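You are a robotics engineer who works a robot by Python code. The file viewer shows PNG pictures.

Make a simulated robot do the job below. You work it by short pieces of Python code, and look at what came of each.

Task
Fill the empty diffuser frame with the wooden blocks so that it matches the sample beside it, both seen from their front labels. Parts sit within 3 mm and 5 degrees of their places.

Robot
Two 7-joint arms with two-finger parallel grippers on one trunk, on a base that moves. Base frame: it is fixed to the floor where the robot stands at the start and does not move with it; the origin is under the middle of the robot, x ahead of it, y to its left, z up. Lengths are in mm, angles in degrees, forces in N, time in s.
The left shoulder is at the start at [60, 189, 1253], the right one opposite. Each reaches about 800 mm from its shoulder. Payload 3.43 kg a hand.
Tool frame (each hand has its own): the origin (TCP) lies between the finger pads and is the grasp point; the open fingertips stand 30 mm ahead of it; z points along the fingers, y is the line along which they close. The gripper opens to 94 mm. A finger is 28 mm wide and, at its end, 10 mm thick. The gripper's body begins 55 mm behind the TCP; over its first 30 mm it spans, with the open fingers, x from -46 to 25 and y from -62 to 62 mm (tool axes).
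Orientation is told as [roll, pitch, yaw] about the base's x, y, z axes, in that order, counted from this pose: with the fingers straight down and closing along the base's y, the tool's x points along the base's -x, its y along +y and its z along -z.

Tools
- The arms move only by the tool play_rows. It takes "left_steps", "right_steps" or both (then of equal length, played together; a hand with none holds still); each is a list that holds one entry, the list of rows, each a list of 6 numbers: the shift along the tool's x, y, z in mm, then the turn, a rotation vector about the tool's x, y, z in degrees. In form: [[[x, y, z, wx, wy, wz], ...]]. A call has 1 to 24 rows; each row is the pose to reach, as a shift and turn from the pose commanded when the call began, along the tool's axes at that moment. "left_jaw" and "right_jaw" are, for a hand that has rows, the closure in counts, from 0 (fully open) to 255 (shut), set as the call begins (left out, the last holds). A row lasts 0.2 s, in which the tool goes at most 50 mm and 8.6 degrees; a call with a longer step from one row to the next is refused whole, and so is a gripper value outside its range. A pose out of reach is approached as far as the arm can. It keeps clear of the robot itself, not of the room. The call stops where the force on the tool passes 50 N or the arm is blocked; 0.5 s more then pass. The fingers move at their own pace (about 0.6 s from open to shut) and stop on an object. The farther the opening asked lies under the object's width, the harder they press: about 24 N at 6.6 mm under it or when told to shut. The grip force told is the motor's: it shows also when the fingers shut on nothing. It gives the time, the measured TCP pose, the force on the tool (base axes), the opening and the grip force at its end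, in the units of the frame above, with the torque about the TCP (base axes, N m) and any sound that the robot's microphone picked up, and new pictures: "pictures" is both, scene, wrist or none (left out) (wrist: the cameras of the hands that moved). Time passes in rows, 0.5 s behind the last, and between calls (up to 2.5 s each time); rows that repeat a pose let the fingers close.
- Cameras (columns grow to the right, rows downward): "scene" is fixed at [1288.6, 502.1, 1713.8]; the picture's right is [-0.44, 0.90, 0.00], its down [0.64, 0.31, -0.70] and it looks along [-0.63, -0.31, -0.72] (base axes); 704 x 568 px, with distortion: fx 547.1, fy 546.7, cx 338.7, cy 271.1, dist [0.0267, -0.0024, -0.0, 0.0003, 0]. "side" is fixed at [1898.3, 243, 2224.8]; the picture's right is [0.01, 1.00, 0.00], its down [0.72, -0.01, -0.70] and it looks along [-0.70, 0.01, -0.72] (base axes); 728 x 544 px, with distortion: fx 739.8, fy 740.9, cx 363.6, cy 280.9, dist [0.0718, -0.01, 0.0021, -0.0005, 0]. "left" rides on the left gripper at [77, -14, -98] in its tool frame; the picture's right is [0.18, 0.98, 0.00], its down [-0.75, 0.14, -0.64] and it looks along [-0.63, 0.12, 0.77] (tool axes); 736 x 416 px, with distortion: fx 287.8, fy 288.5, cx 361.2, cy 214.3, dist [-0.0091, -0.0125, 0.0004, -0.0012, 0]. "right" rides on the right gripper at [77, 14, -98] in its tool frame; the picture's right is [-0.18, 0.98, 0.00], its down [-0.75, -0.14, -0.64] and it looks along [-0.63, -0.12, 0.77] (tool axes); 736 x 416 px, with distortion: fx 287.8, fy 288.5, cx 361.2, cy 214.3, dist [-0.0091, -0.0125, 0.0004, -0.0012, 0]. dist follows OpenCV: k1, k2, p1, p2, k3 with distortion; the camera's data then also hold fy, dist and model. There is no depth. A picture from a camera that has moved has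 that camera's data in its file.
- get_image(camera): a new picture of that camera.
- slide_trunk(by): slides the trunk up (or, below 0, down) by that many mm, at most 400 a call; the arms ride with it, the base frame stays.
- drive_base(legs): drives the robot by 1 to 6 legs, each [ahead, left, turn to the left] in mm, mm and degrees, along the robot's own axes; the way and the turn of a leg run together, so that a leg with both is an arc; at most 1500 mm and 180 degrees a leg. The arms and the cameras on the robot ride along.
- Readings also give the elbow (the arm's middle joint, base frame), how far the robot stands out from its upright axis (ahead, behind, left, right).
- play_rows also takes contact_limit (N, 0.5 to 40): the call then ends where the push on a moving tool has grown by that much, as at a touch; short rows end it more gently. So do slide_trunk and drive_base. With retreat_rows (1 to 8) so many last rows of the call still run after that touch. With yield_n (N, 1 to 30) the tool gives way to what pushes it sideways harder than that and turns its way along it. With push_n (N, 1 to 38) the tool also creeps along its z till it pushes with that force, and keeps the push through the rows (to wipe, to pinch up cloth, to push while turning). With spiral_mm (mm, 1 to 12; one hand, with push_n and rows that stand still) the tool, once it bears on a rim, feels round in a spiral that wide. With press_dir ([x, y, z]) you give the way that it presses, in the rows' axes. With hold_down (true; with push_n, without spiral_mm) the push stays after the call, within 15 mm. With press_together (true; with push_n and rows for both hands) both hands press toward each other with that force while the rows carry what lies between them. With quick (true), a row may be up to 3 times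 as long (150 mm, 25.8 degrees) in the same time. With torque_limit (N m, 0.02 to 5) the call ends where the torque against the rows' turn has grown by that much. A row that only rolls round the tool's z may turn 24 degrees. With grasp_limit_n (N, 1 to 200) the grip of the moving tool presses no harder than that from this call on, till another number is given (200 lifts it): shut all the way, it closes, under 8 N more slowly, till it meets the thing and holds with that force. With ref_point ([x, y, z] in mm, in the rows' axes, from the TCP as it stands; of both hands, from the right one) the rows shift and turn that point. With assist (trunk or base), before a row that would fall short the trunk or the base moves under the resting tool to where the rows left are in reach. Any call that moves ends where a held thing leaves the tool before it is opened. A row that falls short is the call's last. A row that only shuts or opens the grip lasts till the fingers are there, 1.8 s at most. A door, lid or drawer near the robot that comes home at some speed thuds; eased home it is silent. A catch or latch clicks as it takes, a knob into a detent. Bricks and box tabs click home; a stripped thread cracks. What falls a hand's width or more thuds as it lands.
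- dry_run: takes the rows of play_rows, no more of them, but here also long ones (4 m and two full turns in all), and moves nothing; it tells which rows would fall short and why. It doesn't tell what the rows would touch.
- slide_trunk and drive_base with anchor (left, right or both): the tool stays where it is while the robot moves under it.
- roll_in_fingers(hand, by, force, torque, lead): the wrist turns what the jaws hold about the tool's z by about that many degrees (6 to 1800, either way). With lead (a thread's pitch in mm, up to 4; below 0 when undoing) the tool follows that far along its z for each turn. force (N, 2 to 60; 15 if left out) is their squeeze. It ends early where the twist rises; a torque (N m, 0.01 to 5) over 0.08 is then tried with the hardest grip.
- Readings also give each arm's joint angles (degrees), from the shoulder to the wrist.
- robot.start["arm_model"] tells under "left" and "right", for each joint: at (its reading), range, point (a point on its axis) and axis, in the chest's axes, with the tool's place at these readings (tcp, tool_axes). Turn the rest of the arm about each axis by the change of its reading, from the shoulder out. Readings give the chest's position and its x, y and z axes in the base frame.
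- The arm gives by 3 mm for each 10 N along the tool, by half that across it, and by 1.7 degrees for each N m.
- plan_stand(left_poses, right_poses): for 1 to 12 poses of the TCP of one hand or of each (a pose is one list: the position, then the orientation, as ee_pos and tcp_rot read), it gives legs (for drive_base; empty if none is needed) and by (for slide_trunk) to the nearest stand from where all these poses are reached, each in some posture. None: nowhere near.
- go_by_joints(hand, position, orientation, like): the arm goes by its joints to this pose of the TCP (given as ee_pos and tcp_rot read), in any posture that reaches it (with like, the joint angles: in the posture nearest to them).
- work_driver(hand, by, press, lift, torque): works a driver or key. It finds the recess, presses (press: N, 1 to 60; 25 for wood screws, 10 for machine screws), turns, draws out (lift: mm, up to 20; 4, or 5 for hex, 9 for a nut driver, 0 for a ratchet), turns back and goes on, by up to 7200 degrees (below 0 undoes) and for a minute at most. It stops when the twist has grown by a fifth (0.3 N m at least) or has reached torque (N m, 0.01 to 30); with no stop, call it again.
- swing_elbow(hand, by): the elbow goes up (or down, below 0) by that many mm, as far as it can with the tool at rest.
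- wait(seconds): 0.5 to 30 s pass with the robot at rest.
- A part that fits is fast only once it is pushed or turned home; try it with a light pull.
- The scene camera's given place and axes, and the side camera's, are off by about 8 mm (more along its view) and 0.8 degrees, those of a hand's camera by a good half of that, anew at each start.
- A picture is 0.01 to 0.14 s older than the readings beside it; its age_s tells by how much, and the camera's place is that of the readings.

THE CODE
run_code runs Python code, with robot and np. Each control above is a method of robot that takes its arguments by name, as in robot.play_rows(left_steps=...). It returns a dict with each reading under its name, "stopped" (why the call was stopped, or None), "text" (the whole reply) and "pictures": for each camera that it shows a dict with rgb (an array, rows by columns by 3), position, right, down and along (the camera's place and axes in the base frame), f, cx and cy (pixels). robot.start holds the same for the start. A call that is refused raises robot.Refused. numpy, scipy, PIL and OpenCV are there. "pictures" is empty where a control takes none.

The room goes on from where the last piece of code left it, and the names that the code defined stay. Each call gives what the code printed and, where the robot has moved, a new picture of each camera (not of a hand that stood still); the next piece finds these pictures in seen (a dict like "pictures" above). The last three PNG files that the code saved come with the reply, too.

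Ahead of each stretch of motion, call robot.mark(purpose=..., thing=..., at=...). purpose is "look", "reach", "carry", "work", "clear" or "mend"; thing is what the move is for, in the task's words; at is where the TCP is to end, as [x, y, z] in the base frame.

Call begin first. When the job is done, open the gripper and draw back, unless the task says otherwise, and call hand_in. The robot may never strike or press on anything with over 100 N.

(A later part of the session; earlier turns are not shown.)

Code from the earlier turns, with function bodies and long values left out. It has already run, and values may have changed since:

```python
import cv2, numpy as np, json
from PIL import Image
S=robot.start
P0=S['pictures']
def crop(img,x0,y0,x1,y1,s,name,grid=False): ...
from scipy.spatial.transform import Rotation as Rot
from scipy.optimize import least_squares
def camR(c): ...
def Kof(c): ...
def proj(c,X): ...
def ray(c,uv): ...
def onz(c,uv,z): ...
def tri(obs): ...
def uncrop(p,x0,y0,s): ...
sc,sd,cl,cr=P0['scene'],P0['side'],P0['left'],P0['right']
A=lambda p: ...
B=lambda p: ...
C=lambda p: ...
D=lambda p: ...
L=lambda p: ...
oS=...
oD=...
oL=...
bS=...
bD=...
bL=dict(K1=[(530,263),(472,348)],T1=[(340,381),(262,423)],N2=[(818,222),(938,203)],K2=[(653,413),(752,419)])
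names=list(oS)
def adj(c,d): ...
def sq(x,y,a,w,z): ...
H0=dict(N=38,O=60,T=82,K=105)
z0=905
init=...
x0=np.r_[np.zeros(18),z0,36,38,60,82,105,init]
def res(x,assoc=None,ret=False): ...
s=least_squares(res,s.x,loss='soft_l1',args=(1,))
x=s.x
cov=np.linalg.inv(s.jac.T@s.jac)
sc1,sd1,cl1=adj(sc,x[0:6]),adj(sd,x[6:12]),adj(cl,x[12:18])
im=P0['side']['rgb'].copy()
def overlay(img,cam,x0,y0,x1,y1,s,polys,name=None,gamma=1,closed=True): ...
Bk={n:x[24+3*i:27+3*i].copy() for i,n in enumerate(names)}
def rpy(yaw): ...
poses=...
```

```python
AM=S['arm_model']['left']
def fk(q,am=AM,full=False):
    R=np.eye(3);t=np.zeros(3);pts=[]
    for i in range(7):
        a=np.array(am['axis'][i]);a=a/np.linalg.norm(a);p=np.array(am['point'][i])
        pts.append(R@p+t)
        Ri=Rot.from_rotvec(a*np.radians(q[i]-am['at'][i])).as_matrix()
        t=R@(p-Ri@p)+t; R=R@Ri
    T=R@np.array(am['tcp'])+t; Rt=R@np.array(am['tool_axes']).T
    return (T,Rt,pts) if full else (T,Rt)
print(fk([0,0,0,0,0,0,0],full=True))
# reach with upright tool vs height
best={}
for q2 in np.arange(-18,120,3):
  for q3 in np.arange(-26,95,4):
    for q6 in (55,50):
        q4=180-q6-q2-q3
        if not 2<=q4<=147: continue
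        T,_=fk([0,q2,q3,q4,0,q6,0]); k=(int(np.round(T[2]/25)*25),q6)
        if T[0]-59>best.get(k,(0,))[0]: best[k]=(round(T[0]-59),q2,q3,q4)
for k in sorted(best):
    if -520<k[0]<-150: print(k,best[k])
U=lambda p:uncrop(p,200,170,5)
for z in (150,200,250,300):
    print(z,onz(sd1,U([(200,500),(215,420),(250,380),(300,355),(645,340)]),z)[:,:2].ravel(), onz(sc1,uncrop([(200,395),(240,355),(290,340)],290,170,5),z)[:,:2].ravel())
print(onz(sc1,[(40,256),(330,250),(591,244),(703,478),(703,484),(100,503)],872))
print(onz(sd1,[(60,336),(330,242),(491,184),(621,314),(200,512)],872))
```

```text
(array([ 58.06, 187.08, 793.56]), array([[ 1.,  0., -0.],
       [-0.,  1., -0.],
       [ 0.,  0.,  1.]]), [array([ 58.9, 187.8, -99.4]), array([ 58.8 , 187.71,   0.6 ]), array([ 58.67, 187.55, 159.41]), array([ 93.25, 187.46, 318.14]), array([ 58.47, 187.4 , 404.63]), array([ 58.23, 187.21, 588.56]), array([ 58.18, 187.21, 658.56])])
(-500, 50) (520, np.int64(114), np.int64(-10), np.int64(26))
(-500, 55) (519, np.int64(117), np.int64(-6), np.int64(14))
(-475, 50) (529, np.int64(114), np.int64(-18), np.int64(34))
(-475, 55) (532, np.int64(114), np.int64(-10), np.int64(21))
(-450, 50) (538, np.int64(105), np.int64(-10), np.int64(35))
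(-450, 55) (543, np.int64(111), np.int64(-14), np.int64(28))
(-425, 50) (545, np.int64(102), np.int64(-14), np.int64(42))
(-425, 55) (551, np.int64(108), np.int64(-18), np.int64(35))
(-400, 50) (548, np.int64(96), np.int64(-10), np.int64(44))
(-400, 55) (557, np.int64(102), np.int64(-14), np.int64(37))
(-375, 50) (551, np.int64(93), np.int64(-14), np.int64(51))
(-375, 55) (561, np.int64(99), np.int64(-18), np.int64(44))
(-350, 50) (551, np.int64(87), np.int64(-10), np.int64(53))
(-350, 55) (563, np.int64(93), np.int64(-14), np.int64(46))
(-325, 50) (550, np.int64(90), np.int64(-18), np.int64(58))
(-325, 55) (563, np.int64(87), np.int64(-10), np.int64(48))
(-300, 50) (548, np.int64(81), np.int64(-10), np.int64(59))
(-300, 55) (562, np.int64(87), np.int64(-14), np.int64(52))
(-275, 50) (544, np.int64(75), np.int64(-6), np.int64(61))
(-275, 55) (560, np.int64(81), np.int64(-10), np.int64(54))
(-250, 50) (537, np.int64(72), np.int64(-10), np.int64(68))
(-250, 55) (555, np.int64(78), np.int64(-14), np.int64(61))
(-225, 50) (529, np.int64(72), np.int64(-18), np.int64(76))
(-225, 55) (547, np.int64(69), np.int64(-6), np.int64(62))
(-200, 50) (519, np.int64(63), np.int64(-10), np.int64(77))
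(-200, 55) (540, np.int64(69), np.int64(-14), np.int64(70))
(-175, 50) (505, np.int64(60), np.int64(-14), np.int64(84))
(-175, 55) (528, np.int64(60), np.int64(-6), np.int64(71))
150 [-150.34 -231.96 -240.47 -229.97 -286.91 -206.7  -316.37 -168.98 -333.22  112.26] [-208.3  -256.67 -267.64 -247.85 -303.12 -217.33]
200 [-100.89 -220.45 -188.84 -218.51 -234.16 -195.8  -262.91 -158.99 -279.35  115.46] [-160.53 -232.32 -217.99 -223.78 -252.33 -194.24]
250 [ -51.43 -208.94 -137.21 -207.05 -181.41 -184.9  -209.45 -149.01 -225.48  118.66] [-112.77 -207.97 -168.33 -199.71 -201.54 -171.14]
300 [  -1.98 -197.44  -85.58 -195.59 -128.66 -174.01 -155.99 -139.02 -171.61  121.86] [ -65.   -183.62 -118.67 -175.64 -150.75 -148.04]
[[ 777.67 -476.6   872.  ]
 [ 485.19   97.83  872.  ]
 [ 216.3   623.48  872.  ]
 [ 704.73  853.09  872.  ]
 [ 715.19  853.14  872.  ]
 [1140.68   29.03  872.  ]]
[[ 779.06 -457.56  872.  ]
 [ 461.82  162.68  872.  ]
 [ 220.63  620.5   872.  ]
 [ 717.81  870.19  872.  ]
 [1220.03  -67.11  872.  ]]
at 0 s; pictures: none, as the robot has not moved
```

```python
src=r'''
import numpy as np, cv2
from scipy.ndimage import map_coordinates, gaussian_filter
from scipy.spatial.transform import Rotation as Rot
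def T4(R,t):
    T=np.eye(4);T[:3,:3]=R;T[:3,3]=t;return T
def d6(d): return T4(Rot.from_rotvec(np.radians(d[3:6])).as_matrix(),d[:3])
def Rz(a):
    c,s=np.cos(np.radians(a)),np.sin(np.radians(a));return np.array([[c,-s,0],[s,c,0],[0,0,1.]])
def Ry(a):
    c,s=np.cos(np.radians(a)),np.sin(np.radians(a));return np.array([[c,0,s],[0,1,0],[-s,0,c]])
def Rx(a):
    c,s=np.cos(np.radians(a)),np.sin(np.radians(a));return np.array([[1,0,0],[0,c,-s],[0,s,c]])
R0=np.diag([-1.,1,-1])
def ap(T,X): return np.asarray(X,float)@T[:3,:3].T+T[:3,3]
inv=np.linalg.inv
def orth(R):
    u,s,vt=np.linalg.svd(R);return u@vt
MOUNT=T4(orth(np.array([[0.1834,0.983,0],[-0.7552,0.1408,-0.6402],[-0.6293,0.1174,0.7682]])).T,[77.2,-14,-97.7])
def camT(c): return T4(camR(c).T,c['position'])
def withT(c,T):
    c2={k:v for k,v in c.items()};c2['position']=T[:3,3];c2['right'],c2['down'],c2['along']=T[:3,:3].T;return c2
def projT(c,T,X):
    Y=(X-T[:3,3])@T[:3,:3]; z=np.maximum(Y[:,2],1e-3)
    x=Y[:,0]/z;y=Y[:,1]/z;k1,k2,p1,p2,k3=c['dist']
    r2=np.minimum(x*x+y*y,3);d=1+k1*r2+k2*r2*r2
    return np.stack([c['f']*(x*d+2*p1*x*y+p2*(r2+2*x*x))+c['cx'],c['fy']*(y*d+p1*(r2+2*y*y)+2*p2*x*y)+c['cy']],1)
def toolT(v,P):
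    return camT(v['cam'])@inv(MOUNT)@d6(P['e_'+v['id']])
def viewT(v,P):
    if v['kind']=='left': return toolT(v,P)@MOUNT@d6(P['c_left'])
    return camT(v['cam'])@d6(P['c_'+v['kind']])
HI=dict(N=0,O=1,T=2,K=3)
PAT=['ONTNO','NKOTN','KTNOK','TKOKT']   # row 0 at the label, column 0 at the robot's right
def frameT(P,k='F'):
    p=P[k];return T4(Rz(p[2]),[p[0],p[1],P['zf'][0]])
def cellxy(P,r,c):
    p=P['fd'][0];return np.array([(r-1.5)*p,(c-2)*p])
def objT(o,v,P):
    if o in('F','S'): return frameT(P,o)
    if o[0]=='s':
        r,c=int(o[2]),int(o[3]);e=P['so'][:]
        return frameT(P,'S')@T4(np.eye(3),[*cellxy(P,r,c),-P['dep'][0]])
    p=P[o]
    if o[-1]=='h': return toolT(v,P)@P['_h'+o]@d6(p)
    if o[-1]=='p': return T4(Rz(p[2]),[p[0],p[1],P['zf'][0]-P['dep'][0]])
    return T4(Rz(p[2]),[p[0],p[1],P['zt'][0]])
def colr(o): return o[1] if o[0]=='s' else o[0]
SQ=np.array([[-1,-1],[1,-1],[1,1],[-1,1.]])
def objE(o,P):
    if o in('F','S'):
        p,cw,bx,by=P['fd'];E=[]
        q=np.c_[SQ*[1.5*p+bx,2*p+by],np.zeros(4)]
        E+=[(q[i],q[(i+1)%4]) for i in range(4)]
        if o=='F':
            for r in range(4):
                for c in range(5):
                    q=np.c_[SQ*cw/2+cellxy(P,r,c),np.zeros(4)]
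                    E+=[(q[i],q[(i+1)%4]) for i in range(4)]
        return np.array(E)
    w=P['w'][0];h=P['H'][HI[colr(o)]]
    b=np.c_[SQ*w/2,np.zeros(4)];t=b+[0,0,h]
    return np.array([(t[i],t[(i+1)%4]) for i in range(4)]+[(b[i],t[i]) for i in range(4)]+[(b[i],b[(i+1)%4]) for i in range(4)])
def boxes(v,P):
    B=[]
    for o in v['objs']:
        T=objT(o,v,P)
        if o in('F','S'):
            p,cw,bx,by=P['fd'];B.append((o,T,np.array([-1.5*p-bx,-2*p-by,-22]),np.array([1.5*p+bx,2*p+by,0])))
        else:
            w=P['w'][0]/2;B.append((o,T,np.array([-w,-w,0]),np.array([w,w,P['H'][HI[colr(o)]]])))
    if v.get('tool') is not None or v['kind']=='left':
        T=toolT(v,P) if v['kind']=='left' else v['tool'];g=v['open']/2
        for s in(1,-1):
            y=sorted([s*(g-1),s*(g+17)]);B.append(('g',T,np.array([-16,y[0],-60]),np.array([16,y[1],32])))
            y=sorted([s*(g-1),s*(g+22)]);B.append(('g',T,np.array([-19,y[0],-70]),np.array([19,y[1],-40])))
        if v['kind']!='left':
            B.append(('g',T,np.array([-55,-72,-300]),np.array([95,72,-45])))
    return B
def hit(O,X,B,own,shr=0.6):
    occ=np.zeros(len(X),bool)
    for o,T,lo,hi in B:
        Ti=inv(T);o0=ap(Ti,O);d=ap(Ti,X)-o0;d[np.abs(d)<1e-9]=1e-9
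        s=np.where(own==o,shr,-1.2)[:,None]*np.ones(3)
        if o in('F','S'): s=np.full((len(X),3),0.3)
        t1=(lo+s-o0)/d;t2=(hi-s-o0)/d
        tn=np.minimum(t1,t2).max(1);tf=np.maximum(t1,t2).min(1)
        occ|=(tn<tf)&(tn<1)&(tf>0)
    return occ
BODY=np.array([[-10,430],[-10,400],[40,350],[110,255],[575,302],[640,410],[640,430]],np.int32)
def samples(v,P,objs=None,step=2.5):
    Tc=viewT(v,P);c=v['cam'];h,w=v['img'].shape[:2];out=[]
    for o in (objs or v['objs']):
        T=objT(o,v,P);E=objE(o,P);W=ap(T,E.reshape(-1,3)).reshape(-1,2,3)
        for e in range(len(E)):
            if ((W[e]-Tc[:3,3])@Tc[:3,2]).min()<20: continue
            q=projT(c,Tc,W[e]);l=np.linalg.norm(q[1]-q[0])
            if l<6 or l>1500: continue
            m=2.2/l;n=int(min(max(2,(l-4.4)/step+1),60))
            for t in np.linspace(m,1-m,n): out.append((o,e,t,*(W[e,0]*(1-t)+W[e,1]*t),*(W[e,1]-W[e,0])))
    if not out: return None
    own=np.array([a[0] for a in out]);A=np.array([a[1:] for a in out]);X=A[:,2:5];Dv=A[:,5:8]
    q=projT(c,Tc,X);tg=projT(c,Tc,X+Dv*0.01)-q;tg/=np.linalg.norm(tg,axis=1,keepdims=True)
    ok=(q[:,0]>4)&(q[:,0]<w-5)&(q[:,1]>4)&(q[:,1]<h-5)
    ok&=~hit(Tc[:3,3],X,boxes(v,P),own)
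    if v['kind']=='left':
        M=np.zeros((h,w),np.uint8);cv2.fillPoly(M,[BODY],1)
        ok&=M[np.clip(q[:,1].astype(int),0,h-1),np.clip(q[:,0].astype(int),0,w-1)]==0
    if v.get('mask') is not None:
        ok&=v['mask'][np.clip(q[:,1].astype(int),0,h-1),np.clip(q[:,0].astype(int),0,w-1)]==0
    return dict(o=own[ok],e=A[ok,0].astype(int),t=A[ok,1],q=q[ok],tg=tg[ok])
def measure(v,P,rng=2.0,objs=None,thr=5):
    s=samples(v,P,objs)
    if s is None or len(s['q'])==0: return None
    if 'f' not in v: v['f']=gaussian_filter(v['img'].astype(np.float32),(0.5,0.5,0))
    q,tg=s['q'],s['tg'];n=np.c_[-tg[:,1],tg[:,0]]
    ds=np.arange(-rng-1,rng+1.01,0.25);pr=0
    for a in(-1,0,1):
        pts=q[:,None]+ds[None,:,None]*n[:,None]+a*tg[:,None]
        pr=pr+np.stack([map_coordinates(v['f'][...,k],[pts[...,1],pts[...,0]],order=1,mode='nearest') for k in range(3)],-1)/3
    g=np.linalg.norm(pr[:,6:]-pr[:,:-6],axis=2)/1.5;dd=ds[3:-3]
    pk=(g[:,1:-1]>=g[:,:-2])&(g[:,1:-1]>g[:,2:])
    sc_=np.where(pk,g[:,1:-1]*np.exp(-0.5*(dd[1:-1]/(0.6*rng))**2),0);j=sc_.argmax(1)+1;i=np.arange(len(j))
    a,b,c=g[i,j-1],g[i,j],g[i,j+1];off=dd[j]+0.25*0.5*(a-c)/np.minimum(a-2*b+c,-1e-6)
    ok=(sc_.max(1)>0)&(b>thr)
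    m=dict(o=s['o'][ok],e=s['e'][ok],t=s['t'][ok],q=(q+off[:,None]*n)[ok],n=n[ok],w=np.minimum(b[ok]/20,1)**0.7,off=off[ok])
    m['grp']={o:np.where(m['o']==o)[0] for o in np.unique(m['o'])}
    return m
def vres(v,m,P,only=None):
    Tc=viewT(v,P);X=np.zeros((len(m['t']),3))
    for o,i in m['grp'].items():
        E=objE(o,P)[m['e'][i]];t=m['t'][i,None];X[i]=ap(objT(o,v,P),E[:,0]*(1-t)+E[:,1]*t)
    return ((projT(v['cam'],Tc,X)-m['q'])*m['n']).sum(1)
def dep(k,v,m):
    if k.startswith('e_'): return k=='e_'+v['id']
    if k.startswith('c_'): return k=='c_'+v['kind']
    if k in('w','H','zt','zf','dep','fd','S'): return True
    return k in m['grp']
def fit(V,P,free,PR,rngs=(3,2,1.5),sig=0.6,it=3,objs=None,verbose=True,extra=None):
    idx={};n=0
    for k in free: idx[k]=np.arange(n,n+len(P[k]));n+=len(P[k])
    for rng in rngs:
        Ms=[(v,measure(v,P,rng,objs and [o for o in v['objs'] if o in objs])) if (not objs or any(o in objs for o in v['objs'])) else (v,None) for v in V]
        Ms=[(v,m) for v,m in Ms if m is not None and len(m['t'])]
        Js=[]
        for v,m in Ms:
            r=vres(v,m,P);cols=[];J=[]
            for k in free:
                if not dep(k,v,m): continue
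                for j in range(len(P[k])):
                    P[k][j]+=0.01;J.append((vres(v,m,P)-r)/0.01);P[k][j]-=0.01;cols.append(idx[k][j])
            Js.append((np.array(cols,int),np.array(J).T))
        for _ in range(it):
            Hs=np.zeros((n,n));g=np.zeros(n)
            for (v,m),(cols,J) in zip(Ms,Js):
                if len(cols)==0: continue
                r=vres(v,m,P);w=m['w']/(1+(r/(0.3*rng))**2)/(sig*v.get('sg',1))**2
                Hs[np.ix_(cols,cols)]+=J.T@(J*w[:,None]);g[cols]+=J.T@(w*r)
            for k in free:
                mu,sg=PR.get(k,(P[k],20.));sg=np.ones(len(P[k]))*sg
                Hs[idx[k],idx[k]]+=1/sg**2;g[idx[k]]+=(P[k]-mu)/sg**2
            if extra:
                r=extra(P);J=np.zeros((len(r),n))
                for k in free:
                    for j in range(len(P[k])):
                        P[k][j]+=0.01;J[:,idx[k][j]]=(extra(P)-r)/0.01;P[k][j]-=0.01
                Hs+=J.T@J;g+=J.T@r
            dx=-np.linalg.solve(Hs,g)
            for k in free: P[k]+=dx[idx[k]]
    sd_=np.sqrt(np.diag(inv(Hs)))
    if verbose:
        for v,m in Ms:
            r=vres(v,m,P);print(v['id'],len(r),'med|r| %.2f'%np.median(np.abs(r)),end='; ')
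        print()
    return {k:sd_[idx[k]] for k in free}
def show(v,P,box,s,name=None,gamma=0.8):
    x0,y0,x1,y1=box;img=(255*(v['img']/255.)**gamma).astype(np.uint8)
    c=cv2.resize(np.ascontiguousarray(img[y0:y1,x0:x1]),None,fx=s,fy=s,interpolation=cv2.INTER_CUBIC)
    sm=samples(v,P)
    for p in (sm['q']-[x0,y0]+0.5)*s-0.5: cv2.circle(c,tuple(np.round(p*16).astype(int).tolist()),16,(255,0,255),-1,cv2.LINE_AA,4)
    if name: Image.fromarray(c).save(name)
    return c
'''
open('lib.py','w').write(src); exec(src)
print(onz(sc1,A([(640,97),(1124,70),(1136,380),(580,413),(669,116),(1088,97),(1092,349),(627,377),(741,114),(757,113)]),896))
print(onz(sc1,A([(70,895),(752,873),(810,436)]),896))
```

```text
[[ 671.35 -171.58  896.  ]
 [ 541.45   54.35  896.  ]
 [ 728.86  161.67  896.  ]
 [ 857.58  -65.57  896.  ]
 [ 676.67 -148.62  896.  ]
 [ 568.42   46.84  896.  ]
 [ 721.11  133.47  896.  ]
 [ 830.69  -58.96  896.  ]
 [ 659.02 -114.76  896.  ]
 [ 654.74 -107.47  896.  ]]
[[1133.01  -95.62  896.  ]
 [1012.82  140.95  896.  ]
 [ 822.92   39.81  896.  ]]
at 0 s; pictures: none, as the robot has not moved
```

```python
P=dict(c_scene=np.zeros(6),c_side=np.zeros(6),c_left=np.zeros(6),w=np.array([36.5]),H=np.array([37.3,61.8,86.3,111.3]),zt=np.array([874.2]),zf=np.array([896.]),dep=np.array([10.]),
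       fd=np.array([45.5,38.5,40.,39.5]),F=np.array([699.5,-6,29.6]),S=np.array([978,-28,27.5]),so=np.zeros(2))
for k,c,c1 in (('scene',sc,sc1),('side',sd,sd1),('left',cl,cl1)):
    T=inv(camT(c))@camT(c1); P['c_'+k]=np.r_[T[:3,3],np.degrees(Rot.from_matrix(T[:3,:3]).as_rotvec())]
for n in names: P[n]=Bk[n].copy()
SB=['s%s%d%d'%(PAT[r][c],r,c) for r in range(4) for c in range(5)]
PR=dict(c_scene=(np.zeros(6),np.array([6,6,10,.6,.6,.6])),c_side=(np.zeros(6),np.array([6,6,10,.6,.6,.6])),c_left=(np.zeros(6),np.array([3,3,3,.35,.35,.35])))
V=[]
def addview(c,kind,id,objs,open=94,tool=None):
    v=dict(cam={k:c[k] for k in c if k!='rgb'},img=c['rgb'].copy(),kind=kind,id=id,objs=list(objs),open=open,tool=tool)
    if kind=='left':
        P['e_'+id]=np.zeros(6);PR['e_'+id]=(np.zeros(6),np.array([.5,.5,.5,.1,.1,.1]))
    return v
allo=['F','S']+SB+names
V=[addview(sc,'scene','sc0',allo),addview(sd,'side','sd0',allo),addview(cl,'left','l0',allo)]
fit(V[:2],P,['F','fd'],PR,rngs=(3,2),objs=['F'])
fit(V[:2],P,['S','dep'],PR,rngs=(4,3,2),objs=['S']+SB)
free=['c_scene','c_side','c_left','e_l0','w','H','zt','zf','dep','fd','F','S']+names
sdv=fit(V,P,free,PR,rngs=(2,1.5,1.5))
for k in free: print(k,P[k],sdv[k])
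show(V[0],P,(20,235,320,480),4,'a.png');show(V[0],P,(400,220,670,470),4,'b.png');show(V[2],P,(0,60,520,330),3,'c.png');
```

```text
sc0 588 med|r| 0.20; sd0 476 med|r| 0.50; 
sc0 799 med|r| 0.27; sd0 691 med|r| 0.49; 
sc0 2561 med|r| 0.16; sd0 1946 med|r| 0.14; l0 935 med|r| 0.25; 
c_scene [ 3.98 -2.95 -4.39 -0.05  0.21  0.23] [2.92 2.56 4.41 0.05 0.12 0.12]
c_side [ 0.1   2.28  0.26 -0.6  -0.01 -0.33] [4.23 2.91 7.57 0.05 0.12 0.13]
c_left [-0.84 -0.15  0.37  0.3  -0.15  0.15] [2.46 2.72 2.43 0.11 0.14 0.16]
e_l0 [-0.01 -0.02  0.01  0.    0.02  0.02] [0.5 0.5 0.5 0.1 0.1 0.1]
w [37.57] [0.17]
H [ 39.75  65.07  89.84 115.17] [0.29 0.36 0.46 0.56]
zt [866.32] [3.23]
zf [890.16] [3.17]
dep [10.65] [0.29]
fd [46.05 38.61 38.73 39.35] [0.2  0.2  0.21 0.2 ]
F [702.73  -5.23  29.74] [2.73 2.82 0.18]
S [981.62 -26.62  27.38] [3.31 2.98 0.17]
N1 [481.23 320.17  42.46] [2.32 2.29 1.07]
T1 [470.55 387.61  41.27] [2.28 2.25 0.43]
K1 [415.84 455.92  67.56] [2.32 2.3  0.36]
K2 [455.72 518.12   3.81] [2.3  2.31 0.36]
N2 [372.86 557.49  18.68] [2.41 2.42 0.54]
K3 [481.43 616.66  27.28] [2.36 2.42 0.68]
T2 [563.57 394.78  27.3 ] [2.26 2.2  0.5 ]
O1 [522.43 469.64  28.72] [2.27 2.23 0.66]
O2 [503.63 561.91  28.67] [2.3  2.33 0.74]
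T3 [599.69 457.28  18.98] [2.28 2.2  0.53]
T4 [568.04 525.91   5.12] [2.28 2.26 0.47]
K4 [564.69 661.99  61.87] [2.37 2.46 0.48]
O3 [663.53 461.18   0.35] [2.33 2.19 0.68]
T5 [652.8  523.07  28.67] [2.32 2.24 0.52]
N3 [638.89 582.32  19.76] [2.33 2.32 0.71]
O4 [635.2  690.85  69.54] [2.41 2.52 0.6 ]
K5 [780.65 471.16  26.38] [2.47 2.22 0.49]
N4 [756.57 535.36  40.44] [2.45 2.27 0.69]
N5 [734.72 632.15  39.65] [2.46 2.42 0.68]
O5 [710.16 689.29  46.91] [2.47 2.52 0.56]
at 0 s; pictures: a.png, b.png, c.png
```

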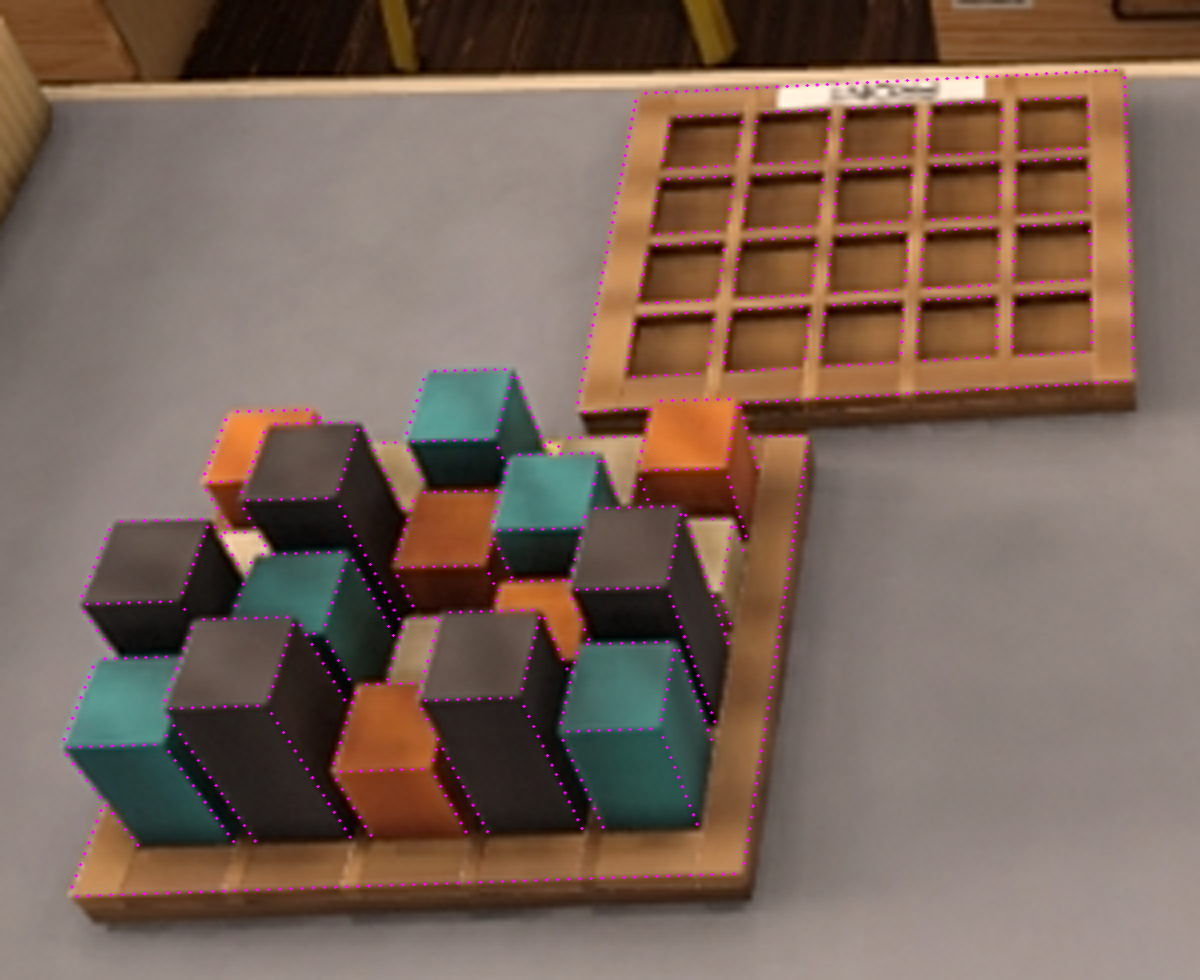

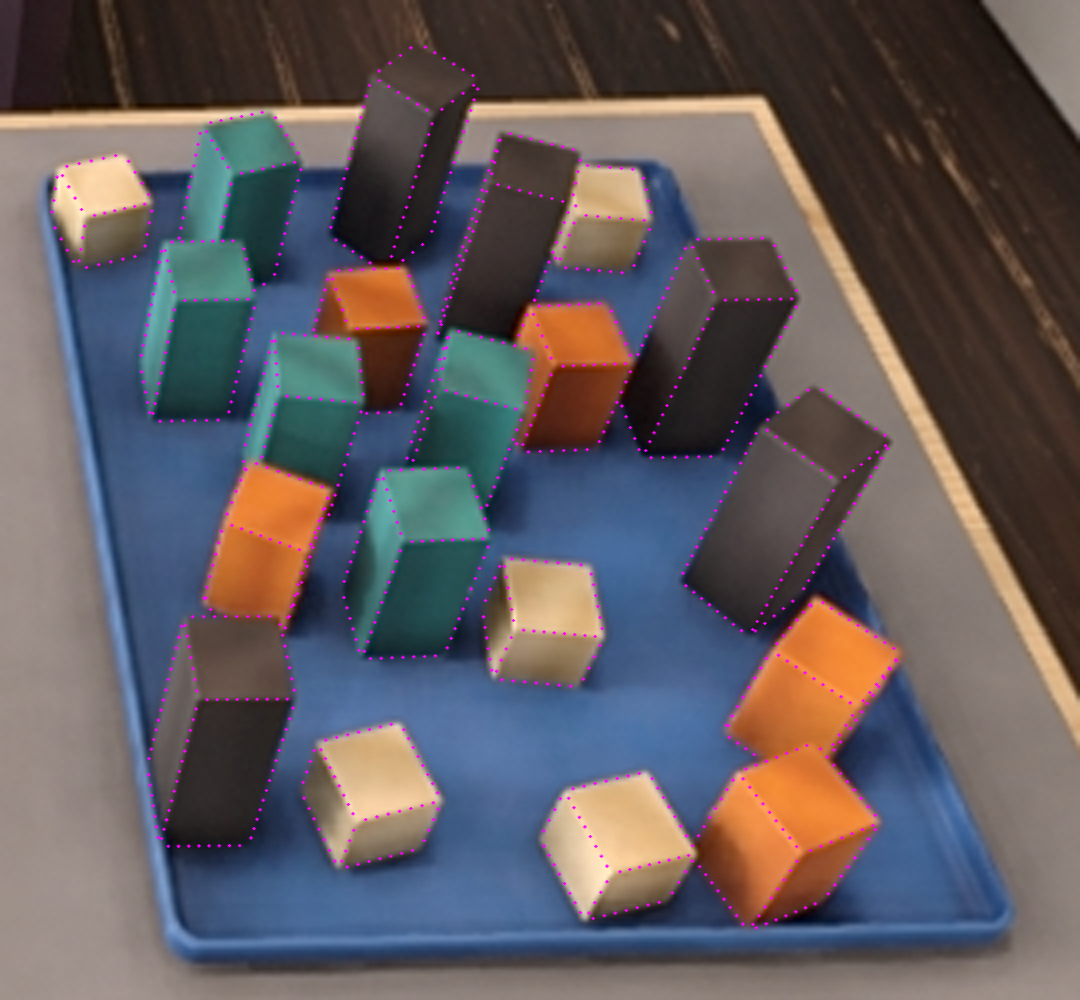

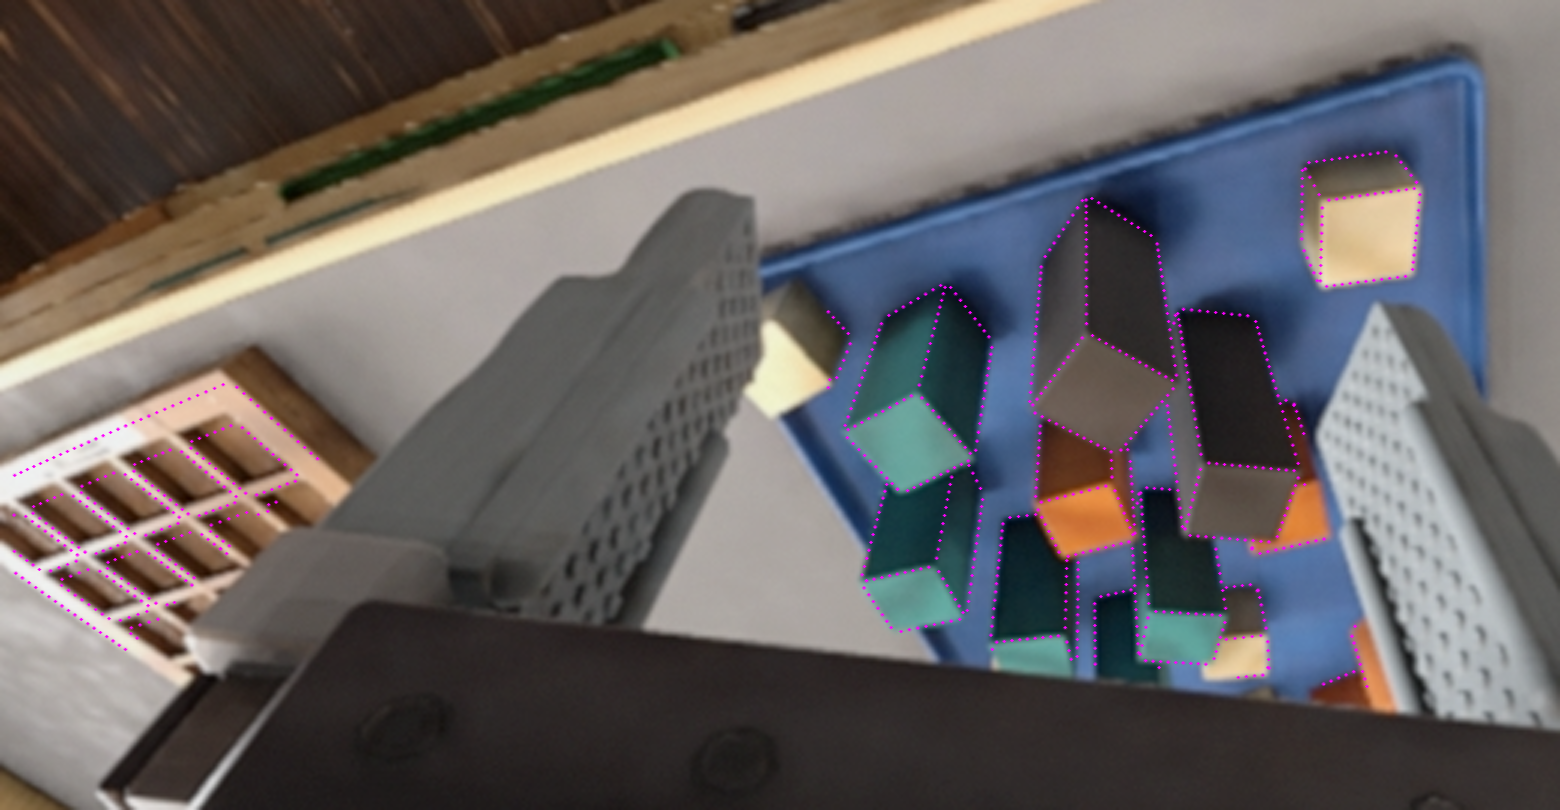

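```python
def ex(P):
    p,cw,bx,by=P['fd'];T=frameT(P)
    X=ap(T,[[-1.5*p-bx,2*p+by,0],[-1.5*p-cw/2,2*p+cw/2,0],[-1.5*p-cw/2,2*p-cw/2,0],[-1.5*p+cw/2,2*p+cw/2,0],[-1.5*p+cw/2,-2*p-cw/2,0]])
    u=uncrop([(442,201),(455,288),(355,327),(578,398),(68,585)],0,150,6)
    return ((projT(V[2]['cam'],viewT(V[2],P),X)-u)/0.1).ravel()
M=np.zeros((416,736),np.uint8);M[:,:170]=1;V[2]['mask']=M
fit(V,P,free,PR,rngs=(2,2,2),extra=ex); print(ex(P)*0.1)
V[2]['mask']=None
sdv=fit(V,P,free,PR,rngs=(1.5,1.5))
for k in free: print(k,P[k],sdv[k])
show(V[2],P,(0,60,520,330),3,'c.png');
zt_=P['zt'][0]-3
sc2=withT(sc,viewT(V[0],P));sd2=withT(sd,viewT(V[1],P));cl2=withT(cl,viewT(V[2],P))
print(onz(sc2,[(40,256),(330,250),(591,244)],zt_));print(onz(sd2,[(60,336),(330,242),(491,184)],zt_));print(onz(cl2,[(0,181),(300,72)],zt_))
```

```text
sc0 2561 med|r| 0.20; sd0 1955 med|r| 0.15; l0 724 med|r| 0.24; 
[-0.08 -0.02 -0.07 -0.14 -0.28  0.02  0.72 -0.01 -0.12  0.16]
sc0 2550 med|r| 0.16; sd0 1946 med|r| 0.13; l0 995 med|r| 0.22; 
c_scene [ 5.37 -4.06 -4.64 -0.02  0.23  0.37] [2.92 2.56 4.41 0.05 0.12 0.12]
c_side [-1.19 -0.7  -2.79 -0.64  0.05 -0.21] [4.23 2.9  7.58 0.05 0.12 0.13]
c_left [-0.89 -0.24  1.51  0.16  0.05  0.11] [2.46 2.71 2.43 0.11 0.14 0.16]
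e_l0 [-0.03 -0.02  0.04 -0.01  0.01  0.  ] [0.5 0.5 0.5 0.1 0.1 0.1]
w [37.54] [0.17]
H [ 39.54  64.79  89.61 114.88] [0.28 0.36 0.45 0.56]
zt [867.94] [3.22]
zf [889.21] [3.16]
dep [10.1] [0.28]
fd [46.21 38.64 38.85 39.4 ] [0.2 0.2 0.2 0.2]
F [698.95  -5.88  29.63] [2.72 2.82 0.18]
S [978.6  -27.76  27.24] [3.3  2.98 0.17]
N1 [480.36 321.69  41.57] [2.32 2.29 1.03]
T1 [470.36 389.24  41.08] [2.28 2.25 0.42]
K1 [415.85 457.12  67.87] [2.32 2.3  0.36]
K2 [455.42 519.16   4.27] [2.3  2.31 0.36]
N2 [373.15 558.28  19.15] [2.4  2.42 0.53]
K3 [481.43 617.97  27.17] [2.36 2.42 0.68]
T2 [562.89 396.22  26.75] [2.26 2.2  0.5 ]
O1 [521.95 470.99  28.65] [2.26 2.23 0.66]
O2 [503.28 563.24  28.44] [2.3  2.33 0.72]
T3 [599.07 458.65  18.51] [2.28 2.2  0.51]
T4 [567.5  527.17   5.26] [2.28 2.26 0.48]
K4 [564.82 663.1   61.77] [2.37 2.46 0.48]
O3 [662.86 462.19   0.51] [2.33 2.19 0.67]
T5 [652.31 524.26  28.07] [2.32 2.24 0.52]
N3 [638.58 583.42  19.33] [2.33 2.32 0.72]
O4 [634.9  692.    69.25] [2.41 2.52 0.59]
K5 [779.91 471.99  26.23] [2.47 2.22 0.49]
N4 [756.16 536.12  40.31] [2.44 2.27 0.69]
N5 [734.61 632.89  39.54] [2.46 2.41 0.67]
O5 [710.22 690.06  46.81] [2.47 2.52 0.55]
[[ 779.59 -475.4   864.94]
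 [ 483.57   99.24  864.94]
 [ 210.37  627.12  864.94]]
[[ 776.81 -459.2   864.94]
 [ 457.49  164.43  864.94]
 [ 214.46  625.32  864.94]]
[[577.78 -93.56 864.94]
 [343.75 365.05 864.94]]
at 0 s; pictures: c.png
```

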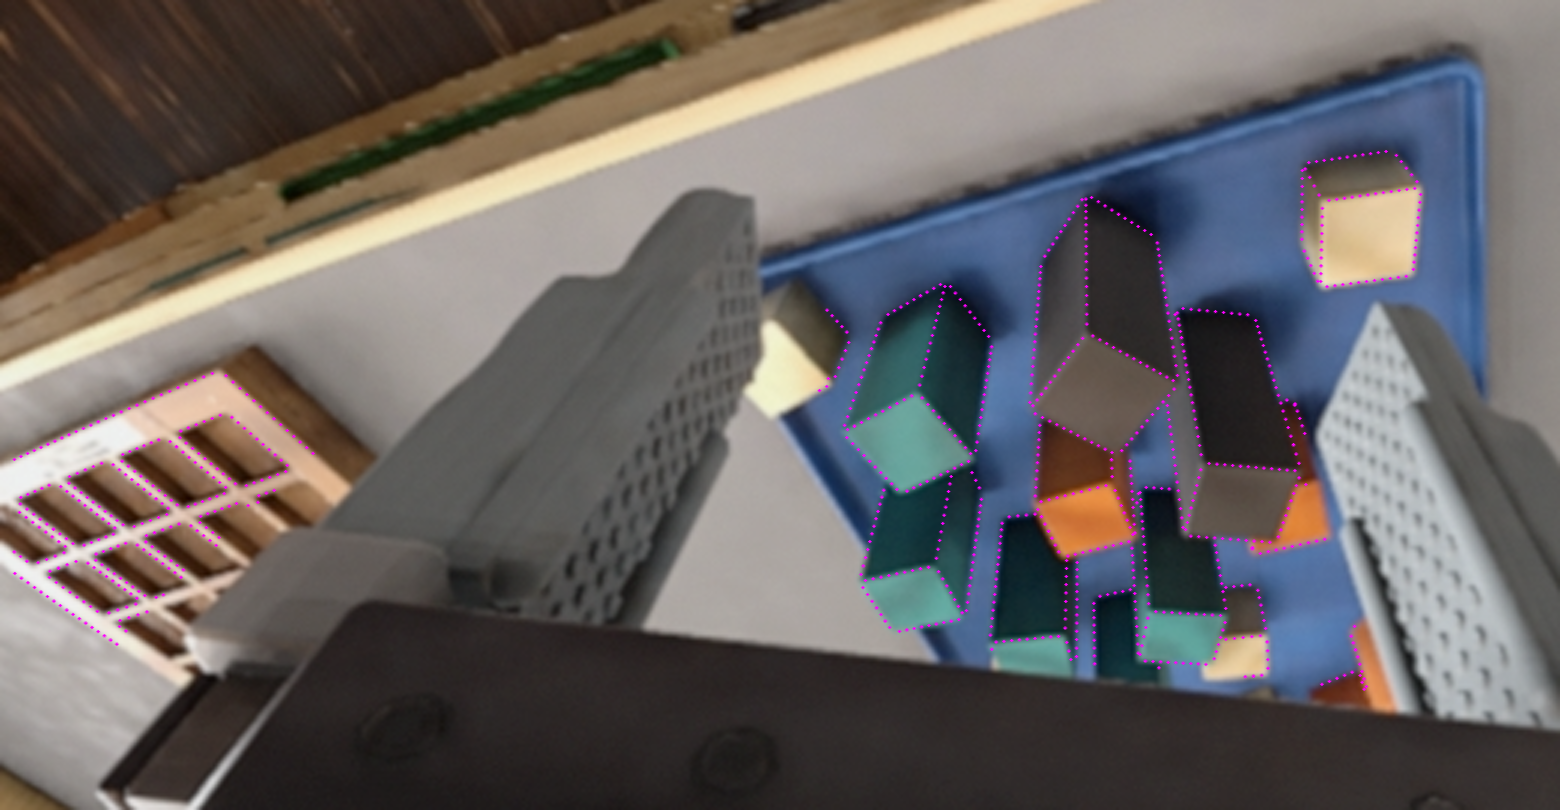

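```python
Tt=toolT(V[2],P); Tc=viewT(V[2],P); ctool=withT(cl,inv(Tt)@Tc)
def onplane(c,uv,n,d):
    r=ray(c,uv);n=np.array(n,float);t=(d-c['position']@n)/(r@n);return c['position']+r*t[:,None]
print(onplane(ctool,uncrop([(752,197),(690,190),(622,272),(562,278),(440,400),(322,527),(285,533),(440,548),(190,635),(1380,303),(1415,308),(1490,408),(1530,425)],0,60,3),[1,0,0],14))
print(onplane(ctool,uncrop([(752,197),(762,345)],0,60,3),[0,1,0],-47),onplane(ctool,uncrop([(1380,303),(1320,435)],0,60,3),[0,1,0],47))
th=27.4;eu=np.array([np.cos(np.radians(th)),np.sin(np.radians(th)),0]);ev=np.array([-eu[1],eu[0],0])
def tl(u,z,v0=-700,v1=450): return np.array([eu*u+ev*v+[0,0,z] for v in np.linspace(v0,v1,30)])
polys=[(tl(476,z),(0,255,0)) for z in (865,700,600,500,400,300,200,100,0)]
overlay(cr['rgb'],cr,200,0,736,300,3,polys,'a.png',0.6,False)
overlay(cl['rgb'],cl,0,0,600,200,3,polys,'b.png',0.6,False)
print(onplane(sd2,uncrop([(800,55),(755,170),(615,70)],160,50,4),[1,0,0],59))
```

```text
[[ 14.   -55.65  33.7 ]
 [ 14.   -64.62  32.55]
 [ 14.   -64.1    5.78]
 [ 14.   -69.97   2.15]
 [ 14.   -70.28 -24.32]
 [ 14.   -70.   -43.04]
 [ 14.   -72.3  -44.22]
 [ 14.   -59.85 -43.71]
 [ 14.   -72.1  -55.28]
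 [ 14.    48.45  34.29]
 [ 14.    54.99  34.72]
 [ 14.    57.77   6.22]
 [ 14.    62.96   3.33]]
[[ 27.16 -47.     6.22]
 [  5.29 -47.     6.69]] [[ 15.43  47.    31.29]
 [-12.96  47.    31.46]]
[[  59.    244.89 1161.07]
 [  59.    212.87 1071.5 ]
 [  59.    117.41 1149.52]]
at 0 s; pictures: a.png, b.png
```

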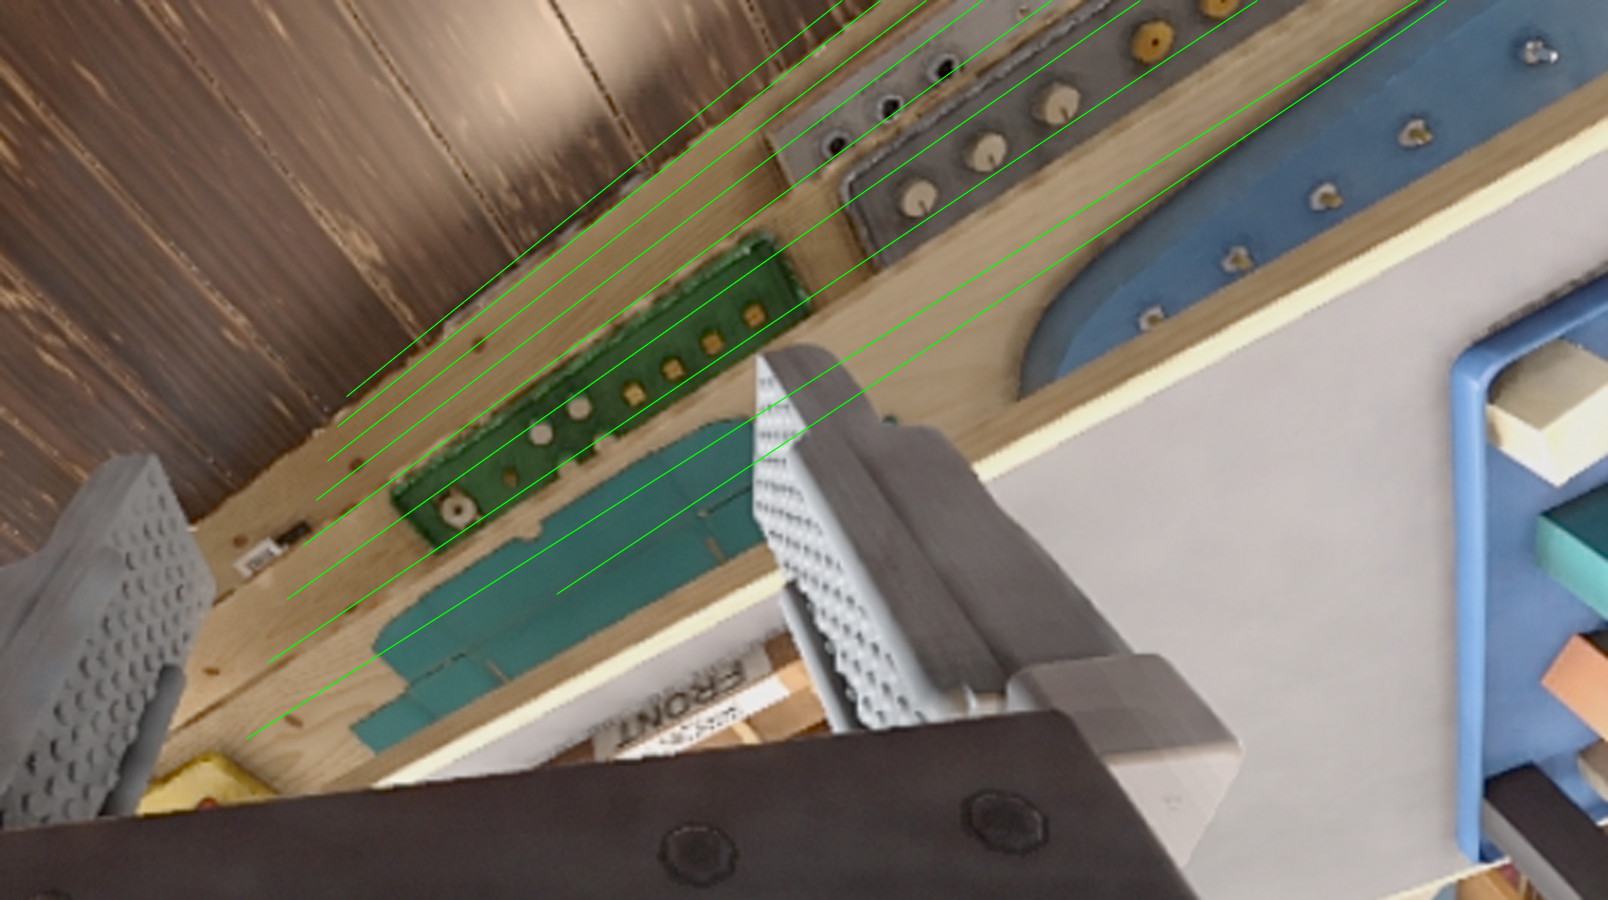

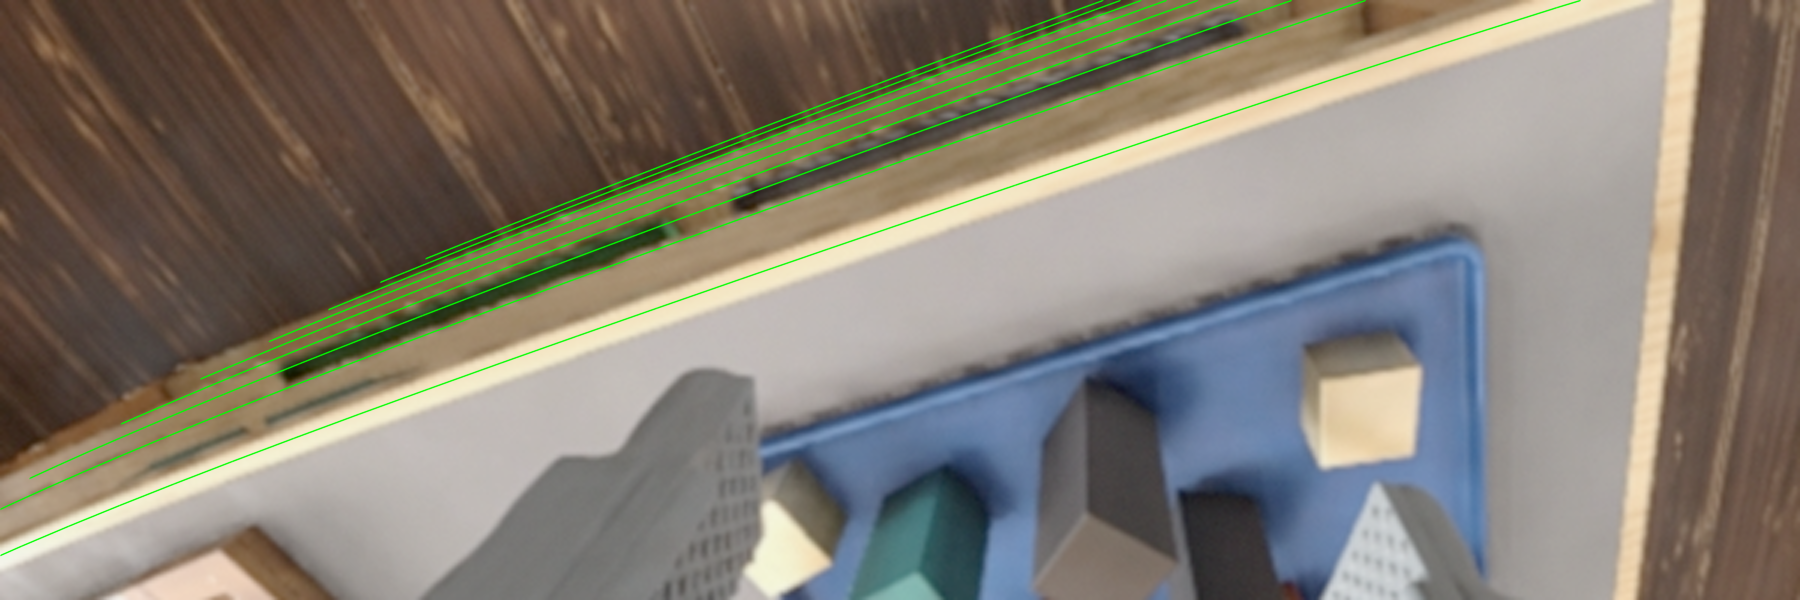

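```python
a=crop(cl['rgb'],200,110,280,230,8,'a.png');b=crop(cl['rgb'],425,145,505,265,8,'b.png')
Image.fromarray(np.hstack([a,b])).save('a.png')
a=crop(cr['rgb'],210,140,290,260,8,'b.png');b=crop(cr['rgb'],435,105,515,225,8,'b.png')
Image.fromarray(np.hstack([a,b])).save('b.png')
```

```text
at 0 s; pictures: a.png, b.png
```

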